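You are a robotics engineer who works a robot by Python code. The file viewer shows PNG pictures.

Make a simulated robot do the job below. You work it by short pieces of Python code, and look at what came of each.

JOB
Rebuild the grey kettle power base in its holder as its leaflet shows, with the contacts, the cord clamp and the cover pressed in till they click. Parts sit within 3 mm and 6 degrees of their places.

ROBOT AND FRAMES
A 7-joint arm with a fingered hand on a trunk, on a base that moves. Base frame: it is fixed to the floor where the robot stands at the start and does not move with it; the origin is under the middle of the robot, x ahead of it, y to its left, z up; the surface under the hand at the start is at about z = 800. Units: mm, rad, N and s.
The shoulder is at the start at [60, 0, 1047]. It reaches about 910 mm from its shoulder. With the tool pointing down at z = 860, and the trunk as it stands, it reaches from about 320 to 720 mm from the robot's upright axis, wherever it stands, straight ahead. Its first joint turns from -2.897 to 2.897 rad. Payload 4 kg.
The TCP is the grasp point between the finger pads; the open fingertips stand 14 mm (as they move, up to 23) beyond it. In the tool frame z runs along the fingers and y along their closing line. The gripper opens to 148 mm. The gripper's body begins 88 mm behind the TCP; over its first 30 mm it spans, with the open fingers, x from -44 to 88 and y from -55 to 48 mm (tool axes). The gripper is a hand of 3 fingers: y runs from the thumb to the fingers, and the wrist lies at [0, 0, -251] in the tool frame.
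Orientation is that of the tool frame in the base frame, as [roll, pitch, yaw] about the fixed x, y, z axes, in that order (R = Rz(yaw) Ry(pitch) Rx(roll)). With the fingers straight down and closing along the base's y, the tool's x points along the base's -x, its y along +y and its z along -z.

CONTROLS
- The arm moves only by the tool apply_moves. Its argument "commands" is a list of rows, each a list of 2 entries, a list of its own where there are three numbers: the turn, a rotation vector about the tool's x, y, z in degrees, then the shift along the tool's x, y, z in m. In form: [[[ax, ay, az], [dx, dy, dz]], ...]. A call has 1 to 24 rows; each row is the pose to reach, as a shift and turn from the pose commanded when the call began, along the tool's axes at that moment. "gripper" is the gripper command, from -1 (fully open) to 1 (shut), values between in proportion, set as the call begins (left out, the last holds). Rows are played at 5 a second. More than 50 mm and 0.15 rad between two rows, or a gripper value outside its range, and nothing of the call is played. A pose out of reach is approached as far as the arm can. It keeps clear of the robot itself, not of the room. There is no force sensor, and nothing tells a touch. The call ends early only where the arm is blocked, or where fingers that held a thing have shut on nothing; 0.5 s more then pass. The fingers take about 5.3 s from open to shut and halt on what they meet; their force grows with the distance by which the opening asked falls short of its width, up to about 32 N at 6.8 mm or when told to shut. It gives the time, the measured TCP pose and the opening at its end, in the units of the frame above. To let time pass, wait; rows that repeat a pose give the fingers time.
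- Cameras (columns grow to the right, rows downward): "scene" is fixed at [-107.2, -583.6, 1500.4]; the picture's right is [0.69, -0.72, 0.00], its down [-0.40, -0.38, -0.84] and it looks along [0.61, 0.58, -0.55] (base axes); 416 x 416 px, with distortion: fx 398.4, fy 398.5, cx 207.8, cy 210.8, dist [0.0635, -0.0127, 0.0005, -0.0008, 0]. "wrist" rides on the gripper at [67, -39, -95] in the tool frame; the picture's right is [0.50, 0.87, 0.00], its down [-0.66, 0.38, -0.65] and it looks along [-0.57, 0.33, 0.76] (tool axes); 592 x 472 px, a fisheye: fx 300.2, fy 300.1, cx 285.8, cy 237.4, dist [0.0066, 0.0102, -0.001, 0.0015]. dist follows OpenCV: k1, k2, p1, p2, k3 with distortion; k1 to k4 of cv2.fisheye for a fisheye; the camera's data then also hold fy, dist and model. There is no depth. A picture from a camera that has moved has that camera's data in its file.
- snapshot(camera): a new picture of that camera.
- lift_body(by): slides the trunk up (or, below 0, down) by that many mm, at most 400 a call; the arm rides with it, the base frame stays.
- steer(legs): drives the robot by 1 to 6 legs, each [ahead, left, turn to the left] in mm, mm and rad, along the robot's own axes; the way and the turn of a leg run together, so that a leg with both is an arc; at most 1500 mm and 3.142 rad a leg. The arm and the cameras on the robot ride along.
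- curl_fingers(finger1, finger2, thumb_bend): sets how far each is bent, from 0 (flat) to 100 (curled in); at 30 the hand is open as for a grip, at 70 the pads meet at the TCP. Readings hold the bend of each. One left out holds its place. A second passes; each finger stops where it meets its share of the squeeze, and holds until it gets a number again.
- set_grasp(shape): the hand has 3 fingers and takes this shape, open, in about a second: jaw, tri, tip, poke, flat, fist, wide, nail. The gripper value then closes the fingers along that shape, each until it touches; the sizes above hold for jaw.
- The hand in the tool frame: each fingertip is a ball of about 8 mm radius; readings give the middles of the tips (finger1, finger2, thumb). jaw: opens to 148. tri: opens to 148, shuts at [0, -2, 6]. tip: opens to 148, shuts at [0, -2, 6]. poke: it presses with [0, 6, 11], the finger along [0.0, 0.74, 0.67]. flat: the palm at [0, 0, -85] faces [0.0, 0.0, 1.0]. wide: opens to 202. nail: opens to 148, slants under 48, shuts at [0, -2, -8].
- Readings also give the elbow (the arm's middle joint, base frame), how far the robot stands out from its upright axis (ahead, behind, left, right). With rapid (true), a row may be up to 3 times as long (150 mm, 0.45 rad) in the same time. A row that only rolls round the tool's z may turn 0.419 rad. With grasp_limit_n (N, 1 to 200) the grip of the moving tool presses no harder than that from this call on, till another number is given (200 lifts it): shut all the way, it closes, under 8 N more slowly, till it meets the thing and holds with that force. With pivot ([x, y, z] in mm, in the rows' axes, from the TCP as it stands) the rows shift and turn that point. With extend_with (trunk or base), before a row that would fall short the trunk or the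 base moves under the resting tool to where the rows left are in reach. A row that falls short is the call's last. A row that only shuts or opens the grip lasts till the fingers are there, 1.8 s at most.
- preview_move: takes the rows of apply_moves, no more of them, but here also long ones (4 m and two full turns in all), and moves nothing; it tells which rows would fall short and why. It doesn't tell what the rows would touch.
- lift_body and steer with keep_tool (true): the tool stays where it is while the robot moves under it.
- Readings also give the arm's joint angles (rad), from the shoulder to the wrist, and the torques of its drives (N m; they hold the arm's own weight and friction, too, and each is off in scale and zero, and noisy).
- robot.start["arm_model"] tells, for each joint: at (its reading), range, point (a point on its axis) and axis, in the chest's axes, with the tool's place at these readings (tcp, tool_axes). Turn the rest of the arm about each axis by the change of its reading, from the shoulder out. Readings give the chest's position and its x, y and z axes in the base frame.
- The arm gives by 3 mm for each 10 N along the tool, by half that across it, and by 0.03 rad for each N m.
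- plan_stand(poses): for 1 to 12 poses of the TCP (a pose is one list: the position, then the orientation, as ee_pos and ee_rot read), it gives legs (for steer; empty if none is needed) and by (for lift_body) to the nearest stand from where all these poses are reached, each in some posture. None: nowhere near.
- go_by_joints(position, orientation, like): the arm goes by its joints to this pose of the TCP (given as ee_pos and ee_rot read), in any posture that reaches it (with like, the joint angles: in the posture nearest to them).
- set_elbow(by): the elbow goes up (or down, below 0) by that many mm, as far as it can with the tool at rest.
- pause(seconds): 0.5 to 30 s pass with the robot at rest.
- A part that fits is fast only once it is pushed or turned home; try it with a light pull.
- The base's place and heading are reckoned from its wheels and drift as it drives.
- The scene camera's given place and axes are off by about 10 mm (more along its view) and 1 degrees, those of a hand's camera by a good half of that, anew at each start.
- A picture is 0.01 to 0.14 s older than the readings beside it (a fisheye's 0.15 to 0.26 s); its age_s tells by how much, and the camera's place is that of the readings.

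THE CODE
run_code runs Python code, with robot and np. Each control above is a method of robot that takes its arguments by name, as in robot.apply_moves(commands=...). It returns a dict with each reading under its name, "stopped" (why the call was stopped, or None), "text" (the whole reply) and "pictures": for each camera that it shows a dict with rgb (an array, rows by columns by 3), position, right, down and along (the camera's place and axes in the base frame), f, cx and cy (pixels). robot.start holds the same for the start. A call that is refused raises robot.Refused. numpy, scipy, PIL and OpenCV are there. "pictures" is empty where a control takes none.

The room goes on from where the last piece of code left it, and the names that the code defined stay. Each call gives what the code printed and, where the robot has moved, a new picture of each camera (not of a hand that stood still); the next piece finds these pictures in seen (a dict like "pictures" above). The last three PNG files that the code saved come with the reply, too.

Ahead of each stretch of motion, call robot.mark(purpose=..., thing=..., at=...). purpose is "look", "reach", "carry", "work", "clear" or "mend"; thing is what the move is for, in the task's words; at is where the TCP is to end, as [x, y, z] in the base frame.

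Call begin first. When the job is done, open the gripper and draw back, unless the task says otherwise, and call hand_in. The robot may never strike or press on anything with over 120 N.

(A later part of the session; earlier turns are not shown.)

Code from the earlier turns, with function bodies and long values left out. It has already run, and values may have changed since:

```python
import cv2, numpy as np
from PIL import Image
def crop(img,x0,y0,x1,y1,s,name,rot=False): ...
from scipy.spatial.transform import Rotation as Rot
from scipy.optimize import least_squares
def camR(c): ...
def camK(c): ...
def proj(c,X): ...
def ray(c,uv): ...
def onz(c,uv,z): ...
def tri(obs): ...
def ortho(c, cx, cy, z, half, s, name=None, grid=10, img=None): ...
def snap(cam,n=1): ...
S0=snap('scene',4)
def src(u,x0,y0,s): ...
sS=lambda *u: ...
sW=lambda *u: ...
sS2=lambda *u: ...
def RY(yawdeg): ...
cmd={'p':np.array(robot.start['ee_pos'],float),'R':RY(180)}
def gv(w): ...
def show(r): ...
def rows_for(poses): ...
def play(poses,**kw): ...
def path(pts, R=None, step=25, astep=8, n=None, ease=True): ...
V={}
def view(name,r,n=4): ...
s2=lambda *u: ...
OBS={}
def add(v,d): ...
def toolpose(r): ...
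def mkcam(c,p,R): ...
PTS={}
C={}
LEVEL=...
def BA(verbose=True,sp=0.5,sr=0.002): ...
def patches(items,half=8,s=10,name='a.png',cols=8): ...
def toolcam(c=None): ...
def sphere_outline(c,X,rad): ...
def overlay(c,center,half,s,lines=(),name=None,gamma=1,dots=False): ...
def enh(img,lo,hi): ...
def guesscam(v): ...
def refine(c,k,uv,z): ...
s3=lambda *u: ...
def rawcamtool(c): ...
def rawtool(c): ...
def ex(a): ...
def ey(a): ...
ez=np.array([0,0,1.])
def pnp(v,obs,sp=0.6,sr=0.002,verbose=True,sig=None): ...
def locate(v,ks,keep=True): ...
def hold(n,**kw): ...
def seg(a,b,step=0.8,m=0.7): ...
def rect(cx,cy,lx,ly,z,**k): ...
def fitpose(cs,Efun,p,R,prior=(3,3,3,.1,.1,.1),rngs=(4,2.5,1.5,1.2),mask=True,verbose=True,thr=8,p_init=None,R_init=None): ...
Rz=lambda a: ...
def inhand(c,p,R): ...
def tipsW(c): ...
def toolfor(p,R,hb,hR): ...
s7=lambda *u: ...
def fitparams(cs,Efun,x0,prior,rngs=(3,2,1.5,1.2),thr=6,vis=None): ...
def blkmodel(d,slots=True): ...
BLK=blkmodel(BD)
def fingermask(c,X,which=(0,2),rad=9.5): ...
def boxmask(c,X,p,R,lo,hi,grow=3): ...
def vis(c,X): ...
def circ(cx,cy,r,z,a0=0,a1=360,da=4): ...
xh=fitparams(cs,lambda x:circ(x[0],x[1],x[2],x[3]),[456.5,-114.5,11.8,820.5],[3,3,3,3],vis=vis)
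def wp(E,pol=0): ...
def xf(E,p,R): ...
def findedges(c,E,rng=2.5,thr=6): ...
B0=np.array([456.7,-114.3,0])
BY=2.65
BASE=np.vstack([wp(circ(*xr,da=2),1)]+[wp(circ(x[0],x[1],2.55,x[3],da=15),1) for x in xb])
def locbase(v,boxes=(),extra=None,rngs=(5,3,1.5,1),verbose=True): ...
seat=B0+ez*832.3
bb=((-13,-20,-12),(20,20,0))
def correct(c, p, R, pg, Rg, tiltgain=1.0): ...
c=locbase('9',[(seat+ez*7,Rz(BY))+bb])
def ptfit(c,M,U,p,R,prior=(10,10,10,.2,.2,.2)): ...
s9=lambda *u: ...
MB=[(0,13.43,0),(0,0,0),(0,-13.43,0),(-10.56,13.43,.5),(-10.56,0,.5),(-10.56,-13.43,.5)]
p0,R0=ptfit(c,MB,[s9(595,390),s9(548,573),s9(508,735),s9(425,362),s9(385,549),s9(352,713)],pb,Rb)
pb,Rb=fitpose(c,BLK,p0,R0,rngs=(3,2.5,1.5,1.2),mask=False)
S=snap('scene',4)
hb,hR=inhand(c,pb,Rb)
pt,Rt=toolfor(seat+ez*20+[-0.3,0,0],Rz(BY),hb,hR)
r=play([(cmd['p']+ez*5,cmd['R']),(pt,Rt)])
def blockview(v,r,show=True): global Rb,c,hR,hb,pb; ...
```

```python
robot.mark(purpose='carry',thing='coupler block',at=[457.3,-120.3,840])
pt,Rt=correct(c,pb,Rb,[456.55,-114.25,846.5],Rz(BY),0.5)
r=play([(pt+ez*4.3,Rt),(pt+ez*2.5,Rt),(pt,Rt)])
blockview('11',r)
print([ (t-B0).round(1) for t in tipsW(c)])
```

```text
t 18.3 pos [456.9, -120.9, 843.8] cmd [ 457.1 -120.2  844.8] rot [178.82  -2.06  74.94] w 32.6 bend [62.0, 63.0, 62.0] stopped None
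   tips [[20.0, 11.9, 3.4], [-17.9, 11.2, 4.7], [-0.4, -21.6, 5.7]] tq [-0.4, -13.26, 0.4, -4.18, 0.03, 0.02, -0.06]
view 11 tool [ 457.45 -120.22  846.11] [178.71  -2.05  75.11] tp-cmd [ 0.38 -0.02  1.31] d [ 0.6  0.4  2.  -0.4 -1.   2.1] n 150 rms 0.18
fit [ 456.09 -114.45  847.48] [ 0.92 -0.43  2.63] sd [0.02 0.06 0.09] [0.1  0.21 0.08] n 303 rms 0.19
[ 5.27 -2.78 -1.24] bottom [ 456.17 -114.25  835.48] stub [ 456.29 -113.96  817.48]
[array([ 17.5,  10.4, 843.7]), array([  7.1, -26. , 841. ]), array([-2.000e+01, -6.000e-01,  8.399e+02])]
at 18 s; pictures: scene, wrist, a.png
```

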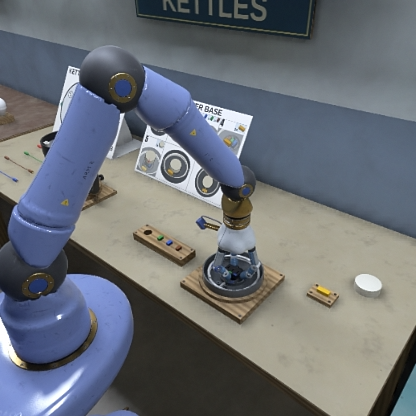

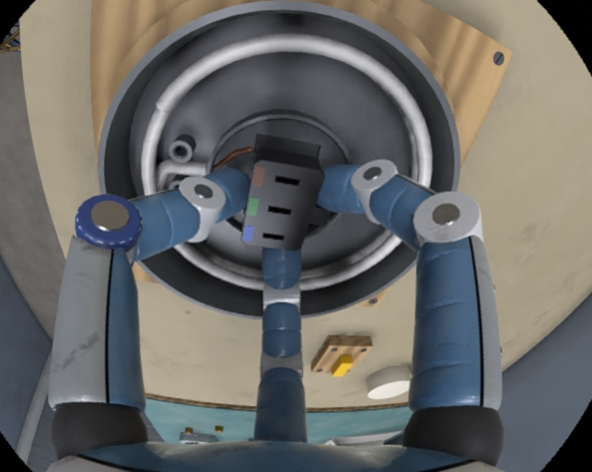

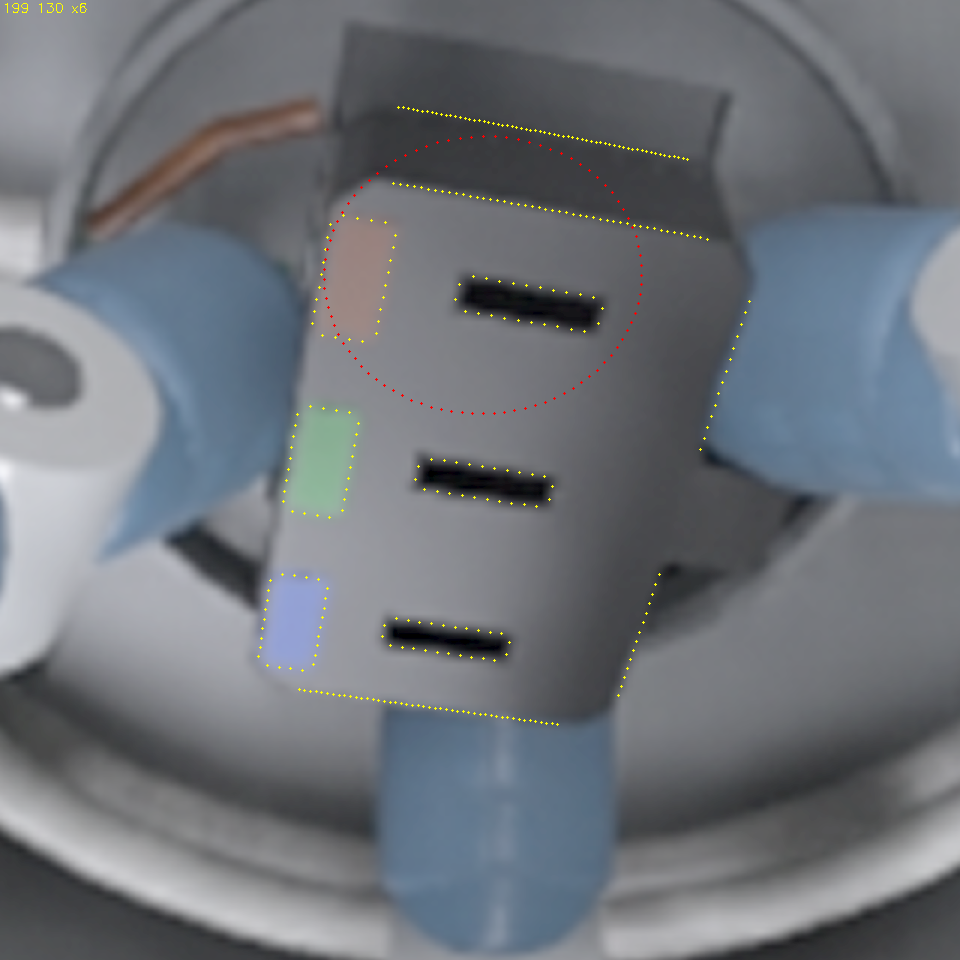

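```python
blockview('11b',r,False)
pt,Rt=correct(c,pb,Rb,[456.5,-114.3,pb[2]-6],Rz(BY),0.5)
r=play([(pt+ez*4,Rt),(pt+ez*2,Rt),(pt,Rt)])
blockview('12',r)
print([ (t-B0).round(1) for t in tipsW(c)])
```

```text
view 11b tool [ 457.45 -120.22  846.11] [178.71  -2.05  75.11] tp-cmd [ 0.38 -0.02  1.31] d [ 0.6  0.4  2.  -0.3 -1.   2.1] n 150 rms 0.18
fit [ 456.07 -114.42  847.53] [ 0.96 -0.47  2.62] sd [0.02 0.06 0.09] [0.1  0.22 0.08] n 303 rms 0.19
[ 5.29 -2.8  -1.29] bottom [ 456.16 -114.22  835.53] stub [ 456.3  -113.91  817.53]
t 19.4 pos [457.8, -121.5, 839.9] cmd [ 457.5 -120.1  838.8] rot [178.48  -1.83  75.06] w 33.0 bend [62.0, 65.0, 62.0] stopped None
   tips [[21.1, 11.7, 5.0], [-16.5, 10.7, 4.1], [-0.4, -21.3, 3.4]] tq [-0.6, -10.49, 0.03, -2.83, -0.09, -0.04, -0.02]
view 12 tool [ 457.94 -119.96  840.73] [178.48  -1.84  75.11] tp-cmd [0.44 0.12 1.88] d [-0.   1.   0.5  0.2 -0.3  1.4] n 147 rms 0.16
fit [ 455.55 -108.23  849.72] [ 5.33 -2.02  2.77] sd [0.02 0.05 0.1 ] [0.1  0.24 0.09] n 292 rms 0.28
[11.   -5.09 -8.78] bottom [ 455.92 -107.1   837.78] stub [ 456.47 -105.4   819.87]
[array([ 18.1,  11.8, 836.7]), array([  7.5, -24.3, 836.4]), array([-1.930e+01, -5.000e-01,  8.368e+02])]
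at 19 s; pictures: scene, wrist, a.png
```

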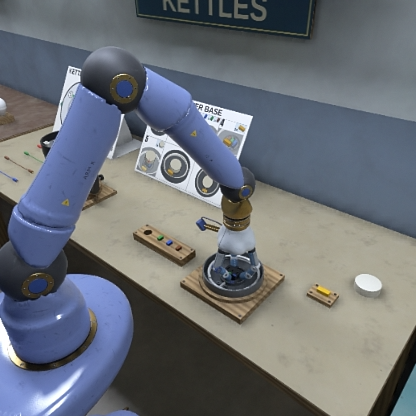

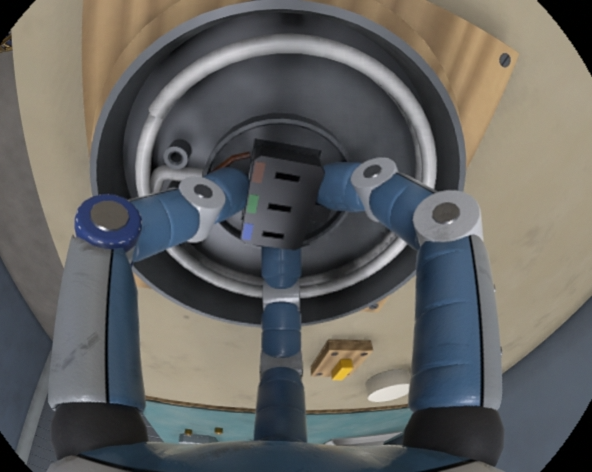

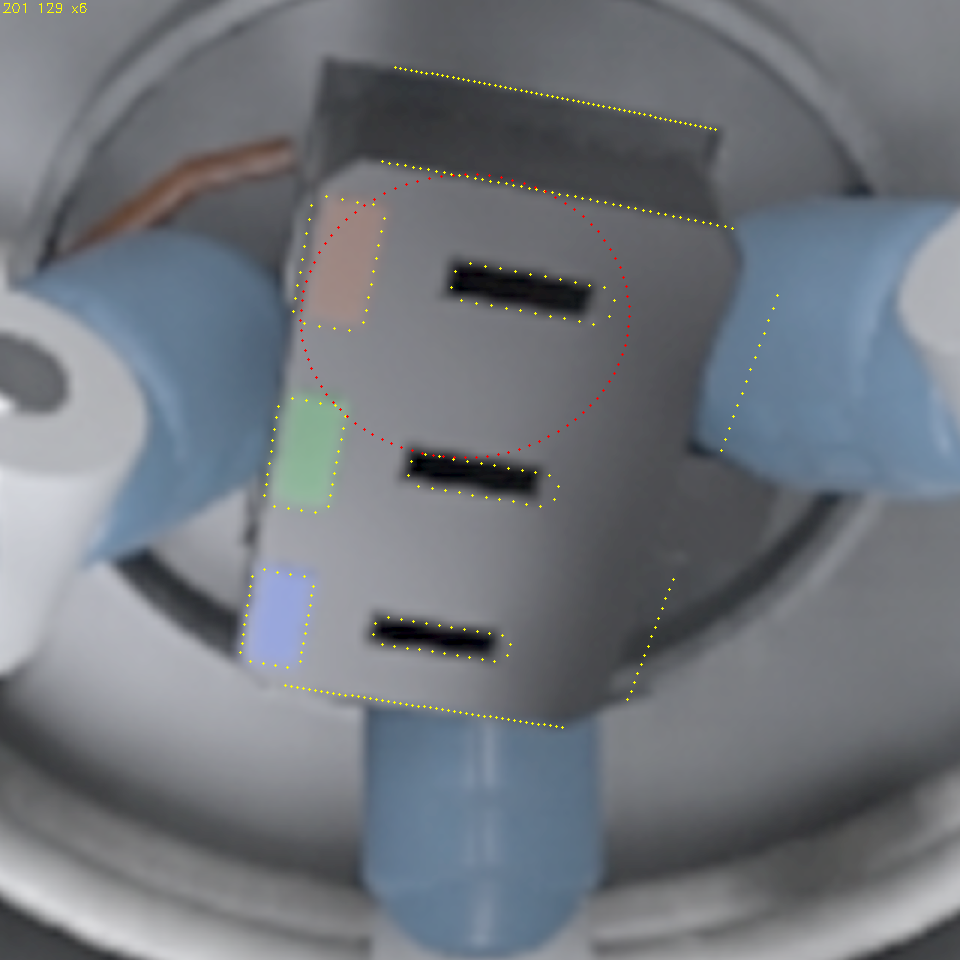

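```python
hb,hR=inhand(C['11b'],np.array([456.07,-114.42,847.53]),Rot.from_euler('xyz',[.9,-.4,2.6],degrees=True))
pb,Rb=fitpose(c,BLK,c['tp']+c['tR'].apply(hb),c['tR']*hR,rngs=(3,2.5,1.5,1.2),mask=False)
robot.mark(purpose='clear',thing='coupler block',at=[457.5,-120,848])
p=cmd['p'].copy()
r=play([(p+ez*h,cmd['R']) for h in (1,1.5,2,3,6,10)],gripper=gv(44))
view('13',r); c=locbase('13',[(seat,Rz(BY))+bb])
pb,Rb=fitpose(c,BLK,seat,Rz(BY),rngs=(4,2.5,1.5,1.2))
overlay(c,pb,80,7,[(xf(BLK,pb,Rb)[:,:3],(255,255,0))],'a.png',dots=True,gamma=0.6);
```

```text
fit [ 456.24 -112.95  842.19] [-1.48 -0.4   2.19] sd [0.03 0.1  0.16] [0.17 0.26 0.09] n 259 rms 0.2
t 21.1 pos [456.5, -120.0, 848.9] cmd [ 457.5 -120.1  848.8] rot [178.71  -2.01  74.94] w 43.0 bend [59.0, 59.0, 58.0] stopped None
   tips [[25.1, 13.5, 4.9], [-23.9, 13.4, 5.7], [-0.5, -27.7, 4.7]] tq [-0.3, -12.26, 0.33, -4.5, 0.02, 0.06, -0.07]
view 13 tool [ 457.14 -119.41  847.67] [178.66  -2.03  75.02] tp-cmd [-0.36  0.67 -1.18] d [ 0.5  0.5 -1.3 -0.3 -0.9  1.5] n 145 rms 0.16
fit [ 456.67 -115.04  831.52] [-1.94 -0.44  2.72] sd [0.02 0.05 0.11] [0.12 0.34 0.11] n 319 rms 0.2
at 21 s; pictures: scene, wrist, a.png
```

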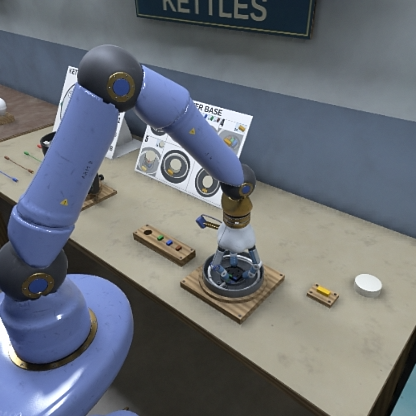

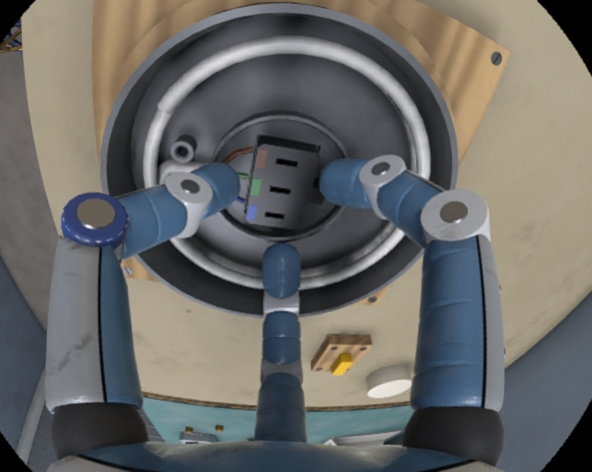

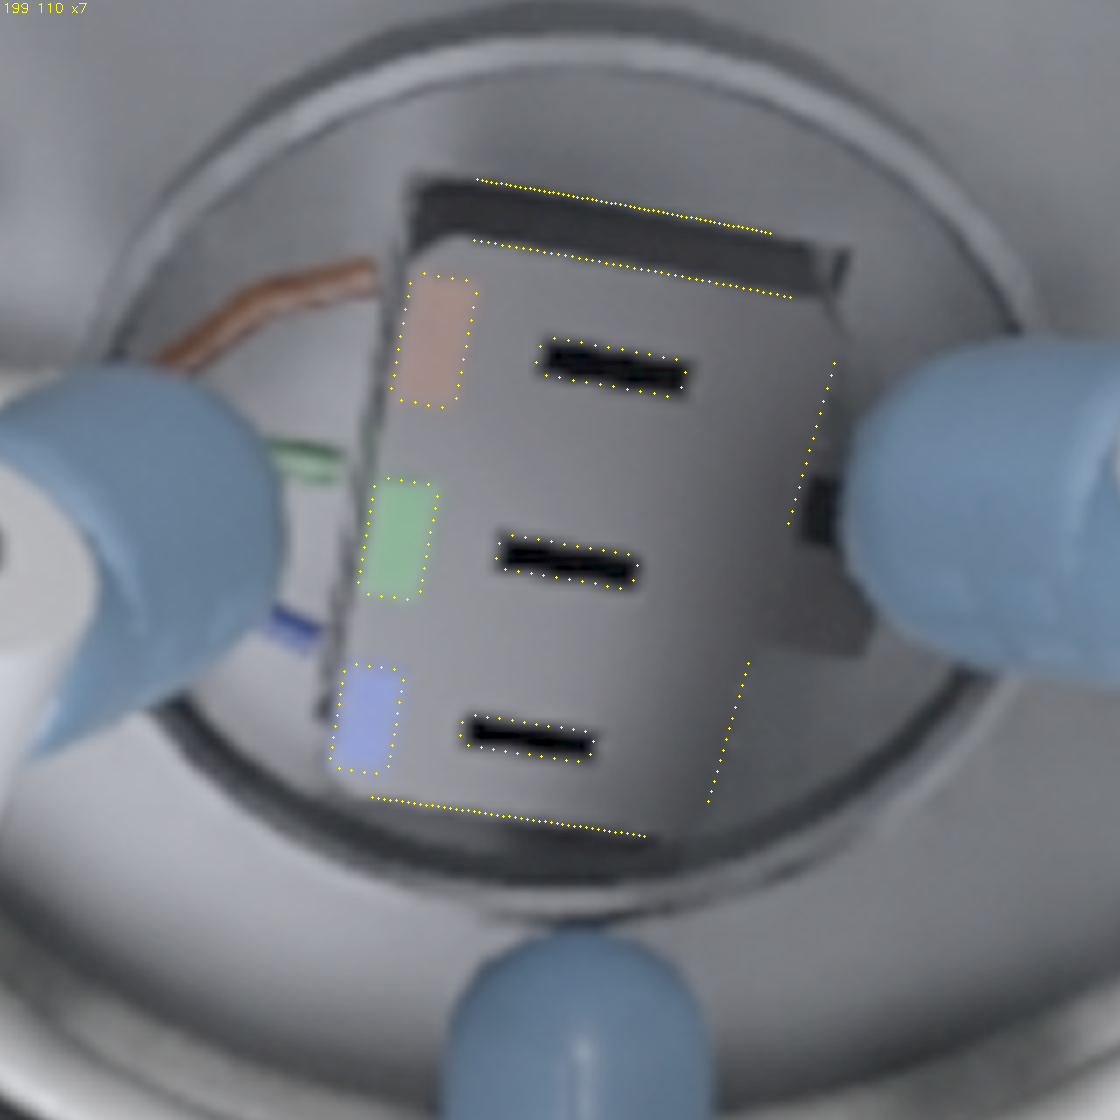

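```python
BLKT=BLK[BLK[:,2]>-5]
pB,RB=fitpose(c,BLKT,seat,Rz(BY),prior=(3,3,3,.001,.001,.1),rngs=(3,2.5,1.5,1.2))
def boxE(c,p,R,L,W,H,n=(14,8,6)):
    # visible edges of a box whose top centre is p
    q=R.inv().apply(c['position']-p); h=np.array([L/2,W/2,H/2]); ctr=np.array([0,0,-H/2]); q=q-ctr; E=[]
    for ax in range(3):
        o=[a for a in range(3) if a!=ax]
        for s0 in(-1,1):
            for s1 in(-1,1):
                if s0*q[o[0]]>h[o[0]]+0.12*np.linalg.norm(q) or s1*q[o[1]]>h[o[1]]+0.12*np.linalg.norm(q):
                    t=np.linspace(-1,1,n[ax])*(h[ax]-1.2); X=np.zeros((n[ax],6)); X[:,ax]=t; X[:,o[0]]=s0*h[o[0]]; X[:,o[1]]=s1*h[o[1]]; X[:,3+ax]=1; X[:,:3]+=ctr; E.append(X)
    return np.vstack(E)
def fitbox(cs,x0,prior=(2,2,2,3,2,2,2),rngs=(3,2,1.5,1.2)):
    x0=np.array(x0,float);x=x0.copy(); mk=lambda c,x:xf(boxE(c,x0[:3],Rz(x0[3]),*x[4:]),x[:3],Rz(x[3]))
    for rng in rngs:
        data=[]
        for c in cs:
            W=mk(c,x); q,n,ok=findedges(c,W,rng,10); ok&=fingermask(c,W[:,:3],(0,1,2)); data.append((c,ok,q[ok],n[ok]))
        def f(x):
            e=np.concatenate([((proj(c,mk(c,x)[ok,:3])-q)*n).sum(1) for c,ok,q,n in data if ok.any()])/0.35
            return np.r_[e/(1+(e/rng)**2)**.4,(x-x0)/np.array(prior)]
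        o=least_squares(f,x);x=o.x
    print('box',x.round(2),'rms',(0.35*np.sqrt(np.mean(o.fun[:-7]**2))).round(2),len(o.fun)); return x
CT={}
for k,p0 in {'green':(436.3,131),'blue':(438,96),'brown':(439.7,61)}.items():
    CT[k]=fitbox([C[v] for v in '12345'],[p0[0],p0[1]-0.8,832,2.7,16,9,8])
# tray top height from its edges
t0=np.mean([PTS[k] for k in LEVEL[1]],0)
xt=fitbox([C[v] for v in '01236'],[t0[0],t0[1],823.3,2.45,190,56,24])
print(t0)
Image.fromarray(np.hstack([overlay(C[v],CT['blue'][:3],24,12,[(xf(boxE(C[v],CT['blue'][:3],Rz(2.7),*CT['blue'][4:]),CT['blue'][:3],Rz(CT['blue'][3]))[:,:3],(255,255,0))],dots=True) for v in '24'])).save('a.png')
crop(S0['rgb'],185,120,255,165,16,'c.png')
S=snap('scene',8); crop(S['rgb'],165,100,255,165,14,'b.png')
```

```text
fit [ 456.46 -113.89  833.59] [-0.   -0.    2.75] sd [0.02 0.06 0.11] [0.06 0.06 0.09] n 254 rms 0.17
box [435.96 130.08 831.99   2.33  15.46   9.22   7.98] rms 0.19 401
box [437.4   95.19 832.04   3.01  15.48   9.33   8.  ] rms 0.18 378
box [438.73  60.04 831.86   3.68  16.33   9.72   7.84] rms 0.24 357
box [436.32 120.4  823.95   3.95 190.    58.85  25.5 ] rms 0.22 21
[436.35205087 119.99909865 823.6712375 ]
at 21 s; pictures: a.png, c.png, b.png
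```

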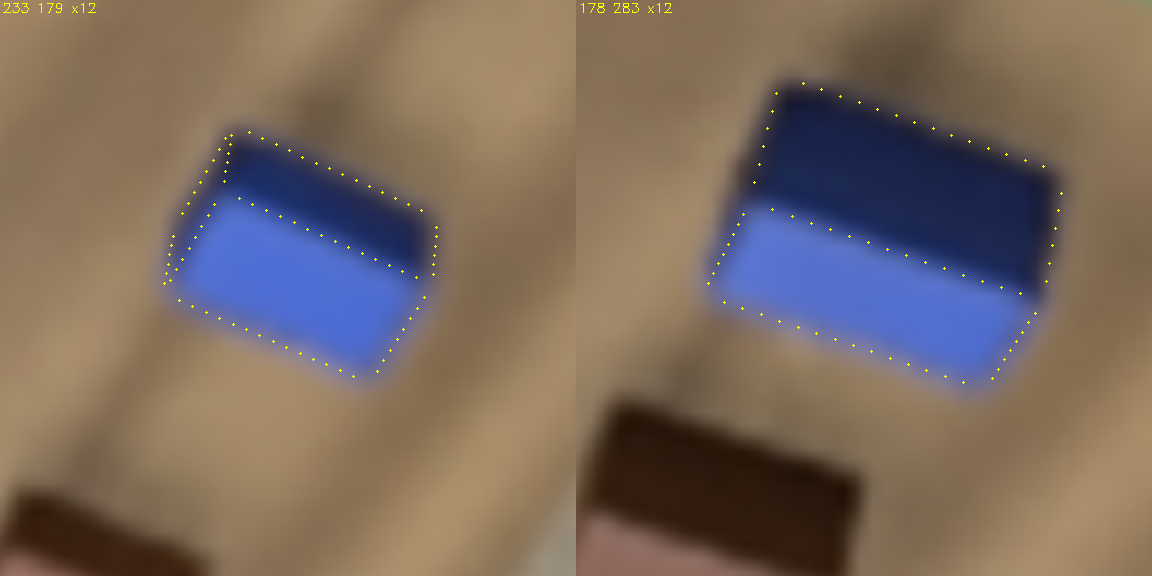

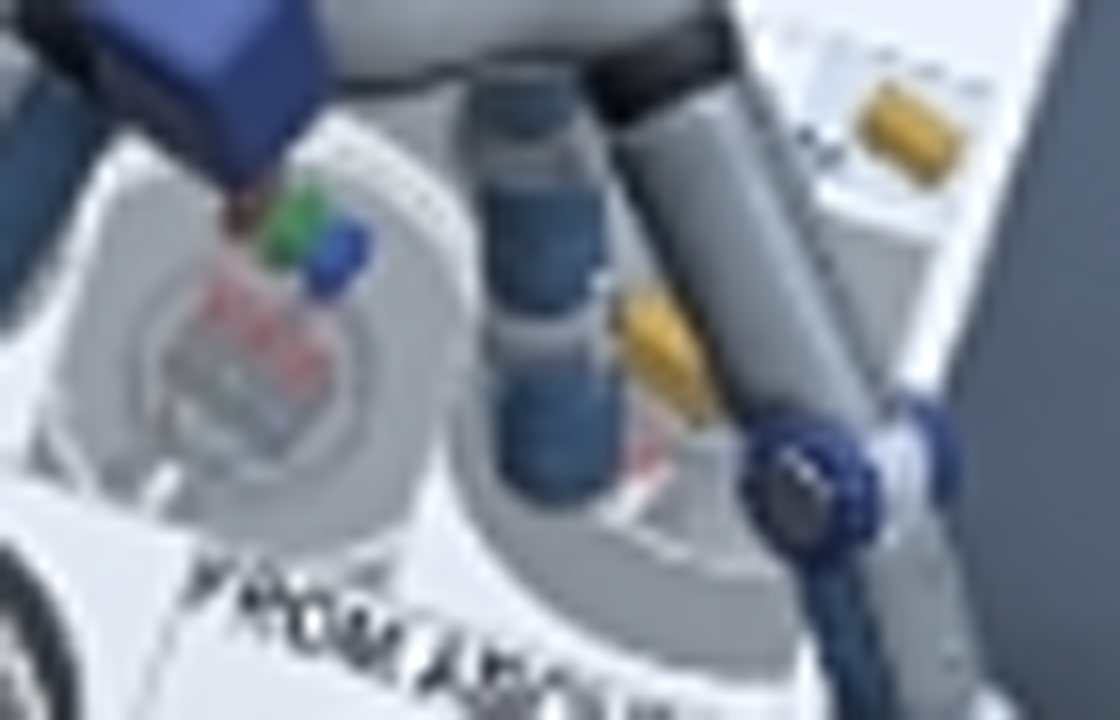

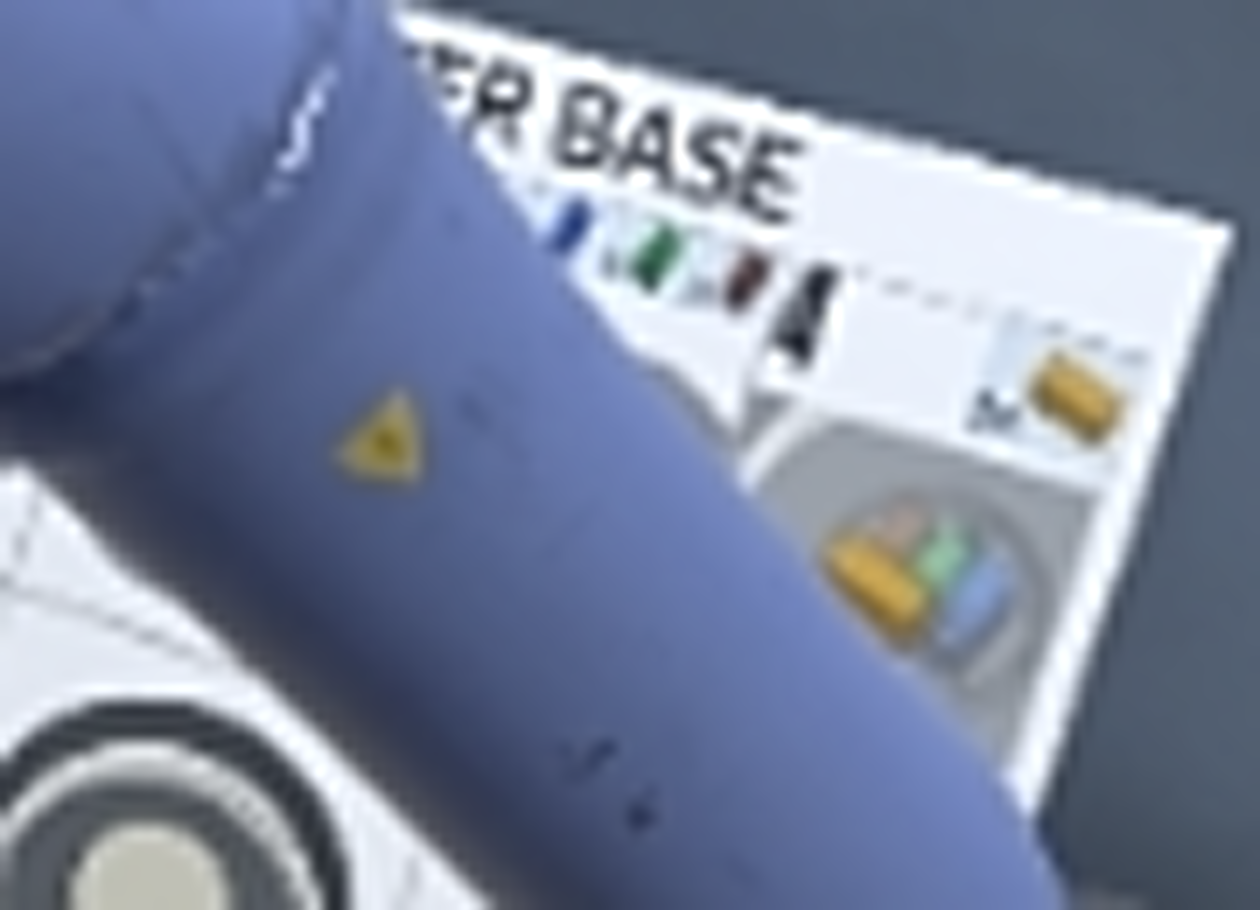

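```python
fitpose(c,BLKT,seat,Rz(BY),rngs=(3,2.5,1.5,1.2))
def graspgoal(k,off=6.2): 
    return CT[k][:3]*[1,1,0]+off*ey(2.6)
g=graspgoal('blue')
robot.mark(purpose='reach',thing='blue contact',at=(g+ez*837).tolist())
ps=path([[457,-120,915],[440,90,925],g+ez*858],RY(2.6),step=20,astep=5.5)
print(robot.preview_move(commands=rows_for(ps))['text'])
r=play(ps,gripper=gv(32),grasp_limit_n=5)
view('14',r)
r=robot.curl_fingers(finger1=62,finger2=62,thumb_bend=69); show(r)
view('15',r)
crop(V['15']['rgb'],130,40,450,340,4,'a.png')
c=guesscam('15')
for k in PTS: print(k,proj(c,PTS[k]).round(1),fingermask(c,PTS[k][None],(0,1,2)))
```

```text
fit [ 456.47 -113.94  833.5 ] [-0.1  -0.23  2.78] sd [0.03 0.13 0.23] [0.22 0.31 0.1 ] n 254 rms 0.17
every row is in reach
fingertips at the last pose, as now bent (base frame): [[463.0, 88.0, 852.0], [414.0, 86.0, 852.0], [436.0, 129.0, 852.0]]
t 24.5 pos [436.5, 99.8, 858.8] cmd [437.1 101.4 858. ] rot [1.7985e+02 6.0000e-02 2.6400e+00] w 30.3 bend [61.0, 62.0, 62.0] stopped None
   tips [[19.7, 12.1, 6.0], [-20.6, 12.3, 6.1], [-0.5, -24.6, 5.6]] tq [-0.69, -11.3, -0.4, -4.47, -0.08, 0.09, -0.02]
t 25.8 pos [436.4, 99.8, 858.4] cmd [437.1 101.4 858. ] rot [1.7997e+02 6.0000e-02 2.7500e+00] w 18.8 bend [62.0, 62.0, 67.0] stopped None
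   tips [[18.6, 11.0, 5.5], [-20.2, 12.5, 6.3], [0.7, -16.2, 8.5]] tq [-0.45, -11.65, -0.23, -4.32, -0.02, 0.03, -0.04]
boss_l [464.1 316.3] [False]
boss_r [473.6 320.5] [False]
c_fl [616.1 255.8] [False]
c_nl [598.9 271.7] [False]
h_fl [538.9 159.2] [ True]
h_fr [591.3 252.2] [False]
h_nl [373.5 312.6] [ True]
h_nr [473.  343.8] [False]
hole [502.8 284.6] [False]
sl_blue [141.9 125.3] [ True]
sl_brown [ 91.1 104.5] [ True]
sl_green [115.8 114.6] [ True]
sp1 [492.2 -73.7] [False]
sp2 [511.2 323.6] [False]
t_fl [92.7 47.8] [ True]
t_fr [407.3 203.1] [False]
t_nl [ 76.4 125.8] [ True]
t_nr [360.5 251.3] [ True]
at 26 s; pictures: scene, wrist, a.png
```

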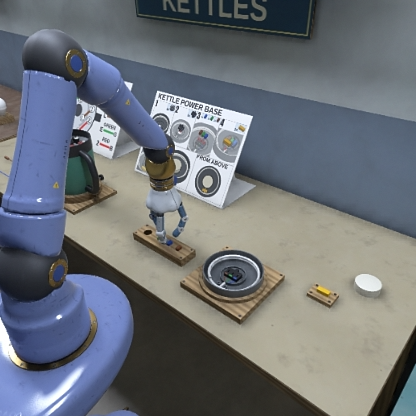

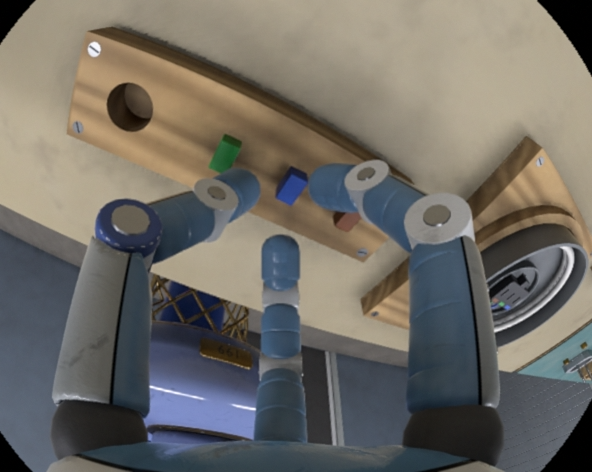

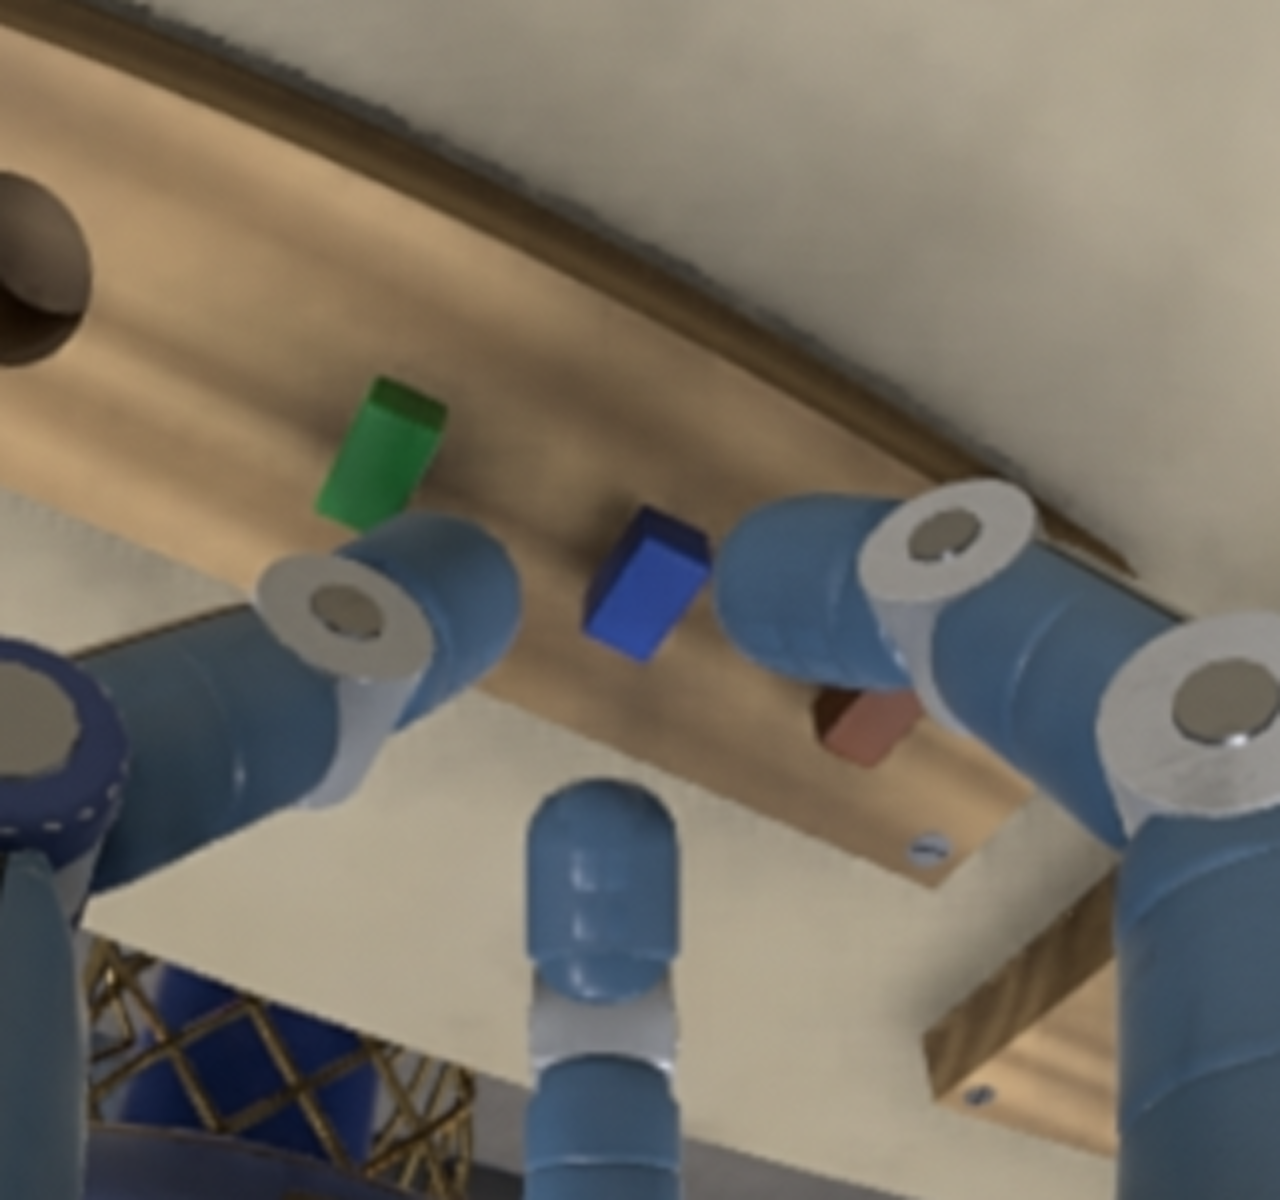

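```python
n=snap('wrist',4); print(n['rs'][0].keys(), n['age_s'], V['15']['age_s'])
print(np.abs(n['rgb'].astype(int)-V['15']['rgb'])[160:230,210:270].max(),np.abs(n['rgb'].astype(int)-V['15']['rgb'])[160:230,210:270].mean())
c=locate('15',['t_nl','t_nr','t_fl','h_nl','h_fl'])
for v in ['8','9','10','11','12','13']:
    for k in ['h_fl','c_nl','c_fl','sp2']:
        if fingermask(C[v],PTS[k][None],(0,1,2))[0]:
            u=refine(C[v],k,proj(C[v],PTS[k]),PTS[k][2]); print(v,k,(u-proj(C[v],PTS[k])).round(2),end='; ')
    print()
for k in CT: fitbox([c],CT[k],prior=(2,2,.1,3,.1,.1,.1))
ct=toolcam(n)
Image.fromarray(np.hstack([overlay(toolcam(w),np.array([0,0,6]),85,4,[(sphere_outline(ct,t,8.5),(255,0,0)) for t in w['r']['fingertips']],dots=True) for w in (V['14'],dict(n,r=V['15']['r']))])).save('a.png')
```

```text
dict_keys(['stopped', 'text', 'taken', 'pictures']) 0.173 0.173
10 5.322063492063492
view 15 tool [436.7  100.94 857.92] [-1.80e+02  8.00e-02  2.79e+00] tp-cmd [-0.42 -0.45 -0.08] d [ 0.1  0.9 -0.6  0.2  0.2  0.7] {'t_nl': 0.06, 't_nr': 0.66, 't_fl': 0.04, 'h_nl': 0.14, 'h_fl': 0.24}
8 h_fl [1.33 3.29]; 8 c_nl [-2.77  1.36]; 8 c_fl [-2.53  1.67]; 8 sp2 [-2.44 -0.92]; 
9 h_fl [-0.35  0.05]; 9 c_nl [-0.05  0.22]; 9 c_fl [0.08 0.02]; 9 sp2 [-0.   -0.05]; 
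10 h_fl [-0.87 -2.02]; 10 c_nl [ 1.24 -0.15]; 10 c_fl [ 1.56 -0.52]; 10 sp2 [1.14 0.37]; 
11 h_fl [-0.31 -0.63]; 11 c_nl [ 0.17 -0.12]; 11 c_fl [ 0.31 -0.22]; 11 sp2 [ 0.1 -0.2]; 
12 h_fl [-0.44 -1.01]; 12 c_nl [0.28 0.12]; 12 c_fl [ 0.37 -0.01]; 12 sp2 [ 0.06 -0.16]; 
13 h_fl [-0.22 -1.28]; 13 c_nl [-0.07 -0.17]; 13 c_fl [-0.04 -0.3 ]; 13 sp2 [-0.33 -0.54]; 
box [436.15 130.26 831.99   2.86  15.46   9.21   7.98] rms 0.19 56
box [437.64  95.21 832.02   2.67  15.4    9.15   8.09] rms 0.21 74
box [439.45  59.77 831.86   3.49  16.33   9.7    7.84] rms 0.23 26
at 26 s; pictures: a.png
```

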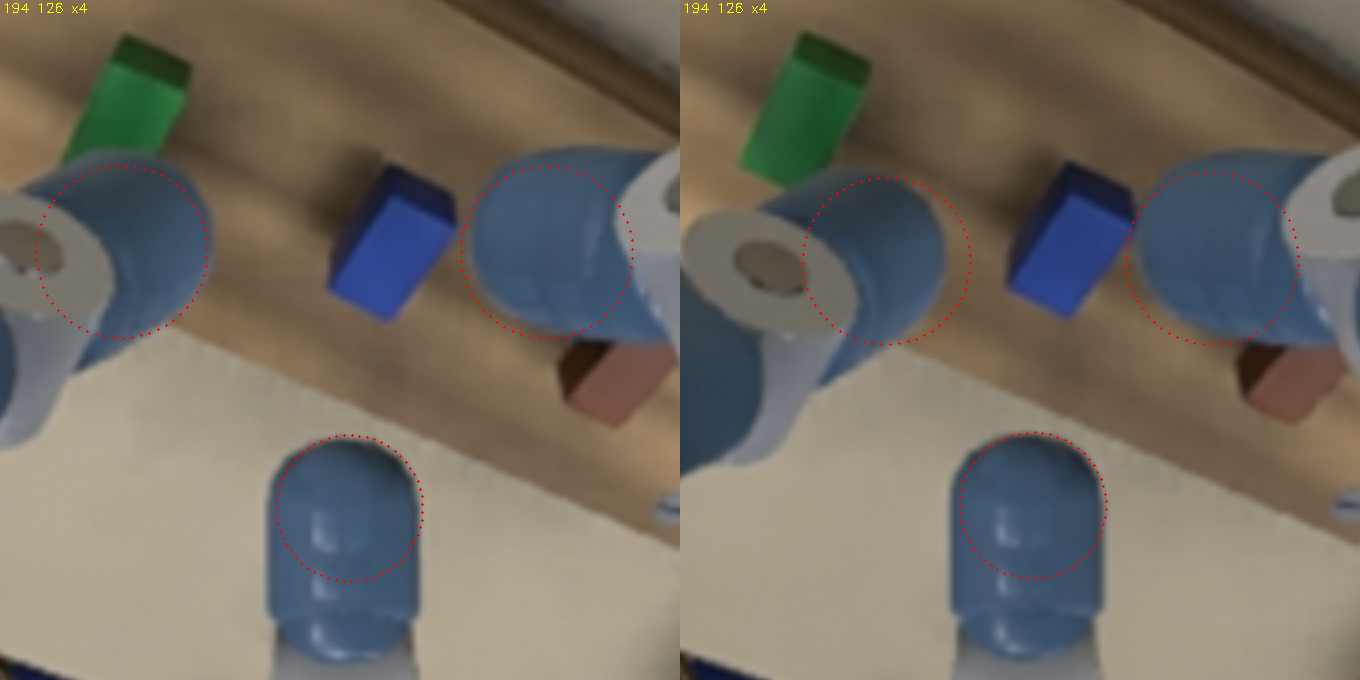

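```python
def still(v,t=0.5):
    r=robot.pause(seconds=t); show(r); view(v,r); return r
r=still('16')
for k in list(OBS):
    if k[0]=='15': del OBS[k]
c=locate('16',['t_nl','t_nr','t_fl','h_nl','h_fl'])
for k in CT: fitbox([c],CT[k],prior=(2,2,.1,3,.1,.1,.1))
def tipview(v,name='a.png',extra=(),half=80,s=7,gamma=0.8):
    c=C[v]
    return overlay(c,c['tp']+c['tR'].apply([0,3,6]),half,s,[(sphere_outline(c,t,8),(255,0,0)) for t in tipsW(c)]+list(extra),name,dots=True,gamma=gamma)
tipview('16');
```

```text
t 26.3 pos [436.4, 99.8, 858.4] cmd [437.1 101.4 858. ] rot [1.7997e+02 6.0000e-02 2.7500e+00] w 13.8 bend [62.0, 62.0, 69.0] stopped None
   tips [[18.6, 11.0, 5.5], [-20.2, 12.5, 6.3], [0.1, -9.3, 7.1]] tq [-0.38, -11.72, -0.23, -4.35, -0.02, 0.07, -0.04]
view 16 tool [436.7  100.92 857.91] [-1.7999e+02  7.0000e-02  2.7900e+00] tp-cmd [-0.42 -0.46 -0.09] d [ 0.1  0.9 -0.6  0.3  0.   0.7] {'t_nl': 0.05, 't_nr': 0.7, 't_fl': 0.06, 'h_nl': 0.17, 'h_fl': 0.25}
box [436.05 130.16 832.     2.11  15.44   9.33   8.04] rms 0.22 61
box [437.62  95.3  832.03   1.67  15.43   9.24   8.05] rms 0.19 60
box [439.46  59.75 831.86   3.63  16.33   9.7    7.84] rms 0.23 26
at 26 s; pictures: scene, wrist, a.png
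```

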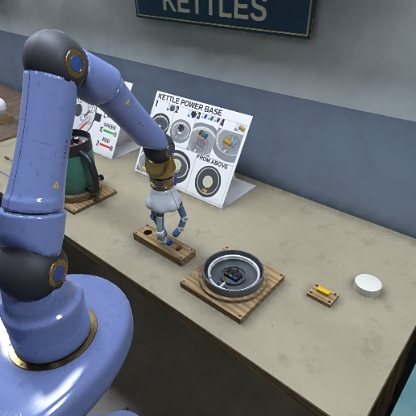

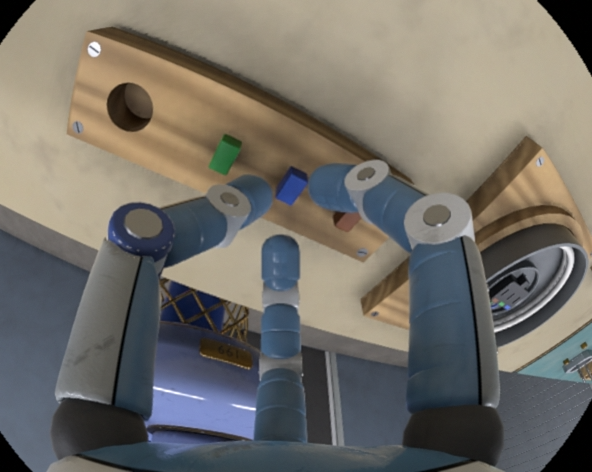

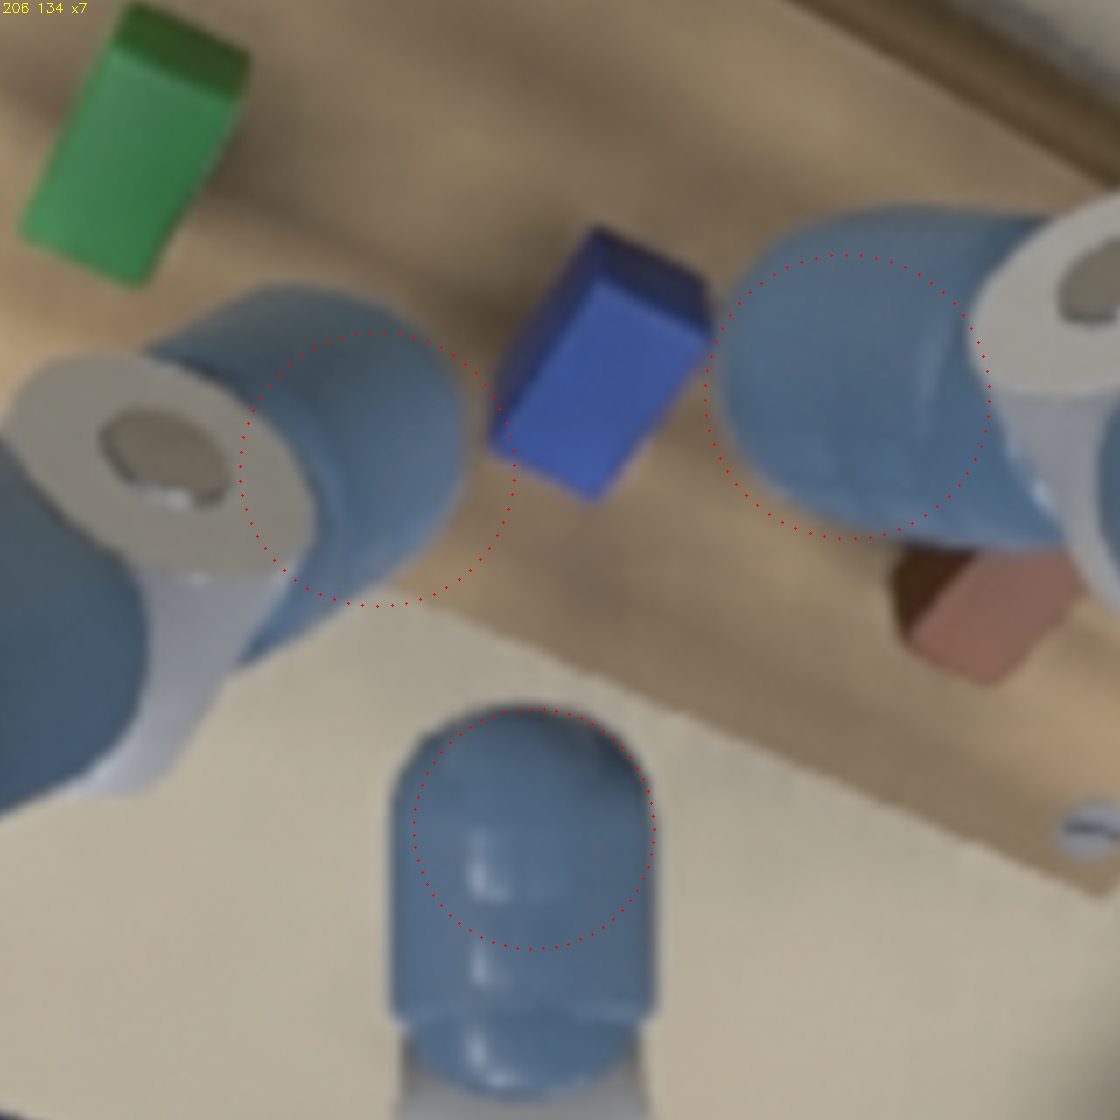

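```python
CT['blue'][:2]=[437.55,95.25]; CT['green'][:2]=[436.03,130.15]; CT['brown'][:2]=[439.05,60.2]
g=graspgoal('blue')+ez*837.2
pt=cmd['p']+g-c['tp']
r=play(path([pt+ez*14,pt+ez*10,pt],n=5))
r=still('17')
c=locate('17',['t_nl','t_nr','t_fl','h_nl','h_fl'])
CD=(15.5,9.25,8.0)
x=fitbox([c],list(CT['blue'][:4])+list(CD),prior=(2,2,.1,3,.1,.1,.1))
print('contact in tool',c['tR'].inv().apply(x[:3]-c['tp']).round(2))
tipview('17');
```

```text
t 27.7 pos [437.4, 102.0, 837.8] cmd [437.7 101.9 837.3] rot [179.97   0.     2.75] w 13.3 bend [62.0, 62.0, 69.0] stopped None
   tips [[18.6, 11.0, 5.5], [-20.2, 12.5, 6.3], [0.8, -9.1, 7.2]] tq [-1.01, -9.07, -0.17, -2.57, 0.01, -0.07, -0.01]
t 28.2 pos [437.1, 101.7, 837.5] cmd [437.7 101.9 837.3] rot [1.7985e+02 6.0000e-02 2.7500e+00] w 14.0 bend [62.0, 62.0, 68.0] stopped None
   tips [[20.0, 11.6, 5.3], [-19.0, 11.0, 4.5], [0.9, -9.8, 5.1]] tq [-0.73, -10.06, 0.31, -2.77, 0.12, -0.23, -0.05]
view 17 tool [437.68 102.03 838.48] [1.7991e+02 5.0000e-02 2.8500e+00] tp-cmd [-0.02  0.13  1.2 ] d [ 0.6  0.1  0.5  0.3 -0.4  1.7] {'t_nl': 0.03, 't_nr': 0.88, 't_fl': 0.04, 'h_nl': 0.16, 'h_fl': 0.16}
box [437.6   95.4  832.02   2.95  15.45   9.1    8.06] rms 0.15 70
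contact in tool [-0.4   6.61  6.47]
at 28 s; pictures: scene, wrist, a.png
```

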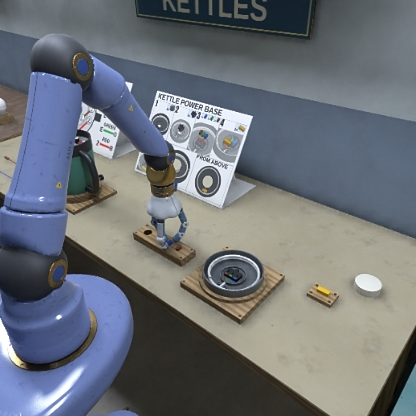

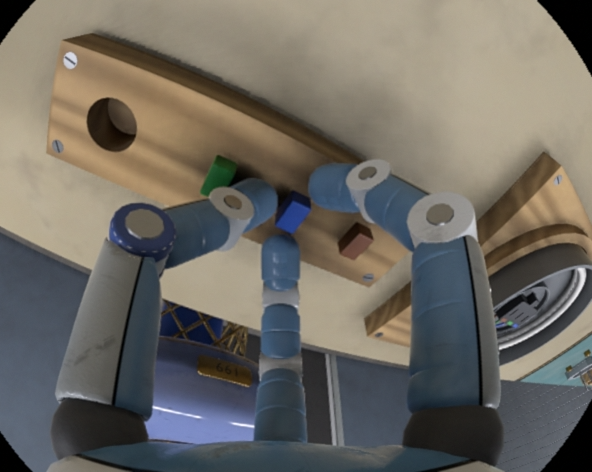

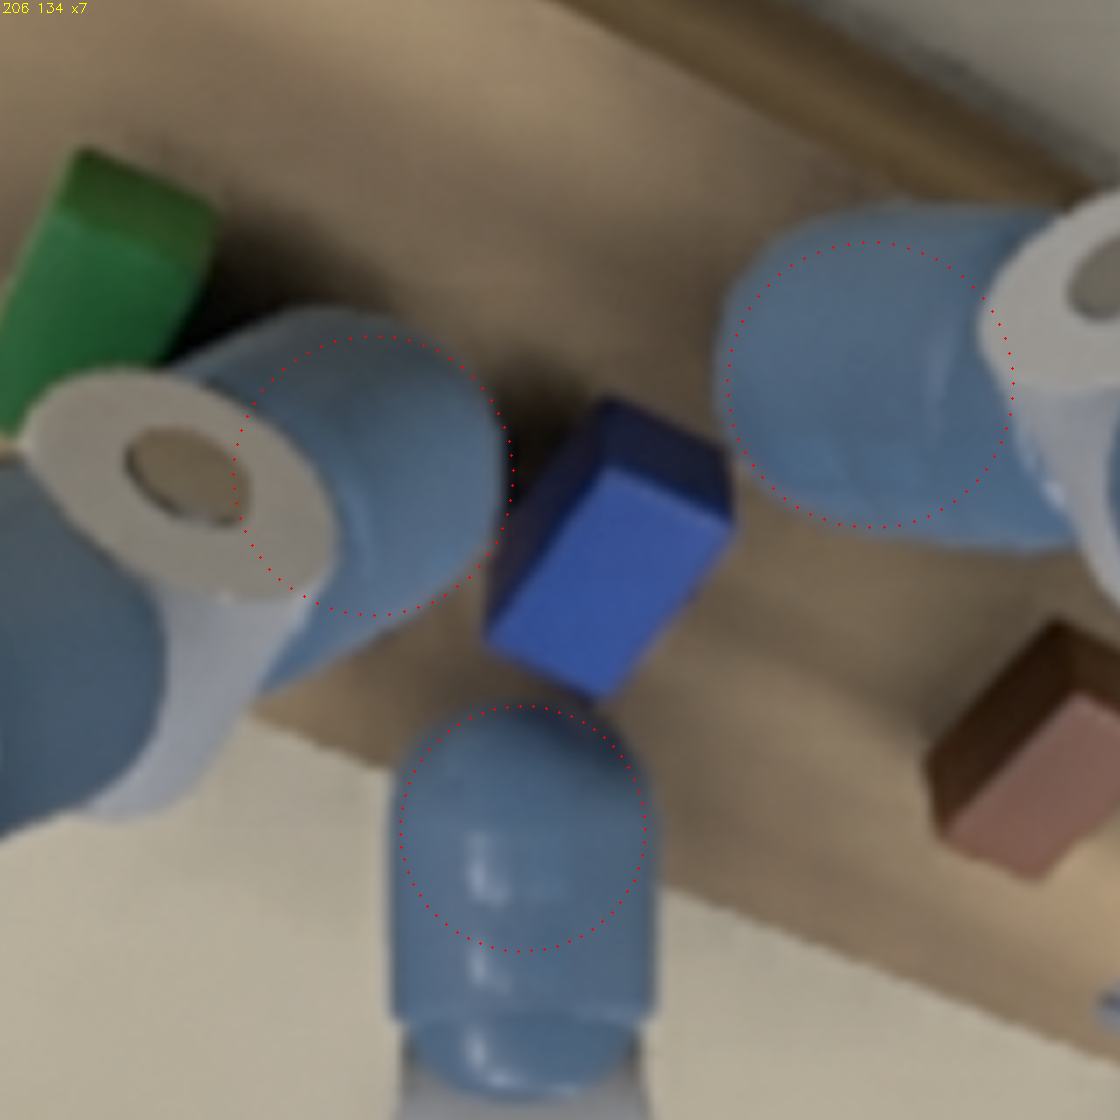

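```python
r=robot.curl_fingers(finger1=66.5,finger2=66.5,thumb_bend=72); show(r)
r=still('18')
TK=['t_nl','t_fl','h_nl','h_fl','t_nr']
c=locate('18',TK,keep=False)
CE=lambda c,p,R: boxE(c,p,R,*CD,n=(20,12,8))
def fmask2(c,X): return np.ones(len(X),bool)
pc,Rc=fitpose(c,CE,CT['blue'][:3],Rz(2.6),prior=(3,3,.5,.1,.1,.1),mask=False)
print('contact in tool',inhand(c,pc,Rc)[0].round(2))
tipview('18',extra=[(xf(CE(c,pc,Rc),pc,Rc)[:,:3],(255,255,0))],half=60,s=9);
```

```text
t 29.0 pos [437.4, 101.5, 837.8] cmd [437.7 101.9 837.3] rot [179.85   0.     2.75] w 8.0 bend [63.0, 63.0, 72.0] stopped None
   tips [[19.0, 9.7, 5.8], [-17.5, 10.1, 5.6], [-0.1, -3.5, 4.1]] tq [-0.74, -9.45, 0.14, -2.68, 0.11, 0.03, -0.03]
t 29.8 pos [437.4, 101.5, 837.8] cmd [437.7 101.9 837.3] rot [179.85   0.     2.75] w 8.4 bend [63.0, 63.0, 72.0] stopped None
   tips [[19.0, 9.7, 5.8], [-17.5, 10.1, 5.6], [0.5, -4.1, 4.3]] tq [-0.66, -9.56, 0.42, -2.72, 0.14, 0.0, -0.03]
view 18 tool [437.99 101.9  838.8 ] [1.7986e+02 1.0000e-02 2.8400e+00] tp-cmd [ 0.3  -0.    1.51] d [ 0.6  0.2  0.5 -0.4 -0.1  1.6] {'t_nl': 0.01, 't_fl': 0.04, 'h_nl': 0.15, 'h_fl': 0.23, 't_nr': 0.85}
fit [437.27  94.62 832.6 ] [ 9.13 -0.82  5.23] sd [0.2  0.19 0.34] [1.1  0.45 0.92] n 50 rms 0.25
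contact in tool [-1.08  7.22  6.22]
at 30 s; pictures: scene, wrist, a.png
```

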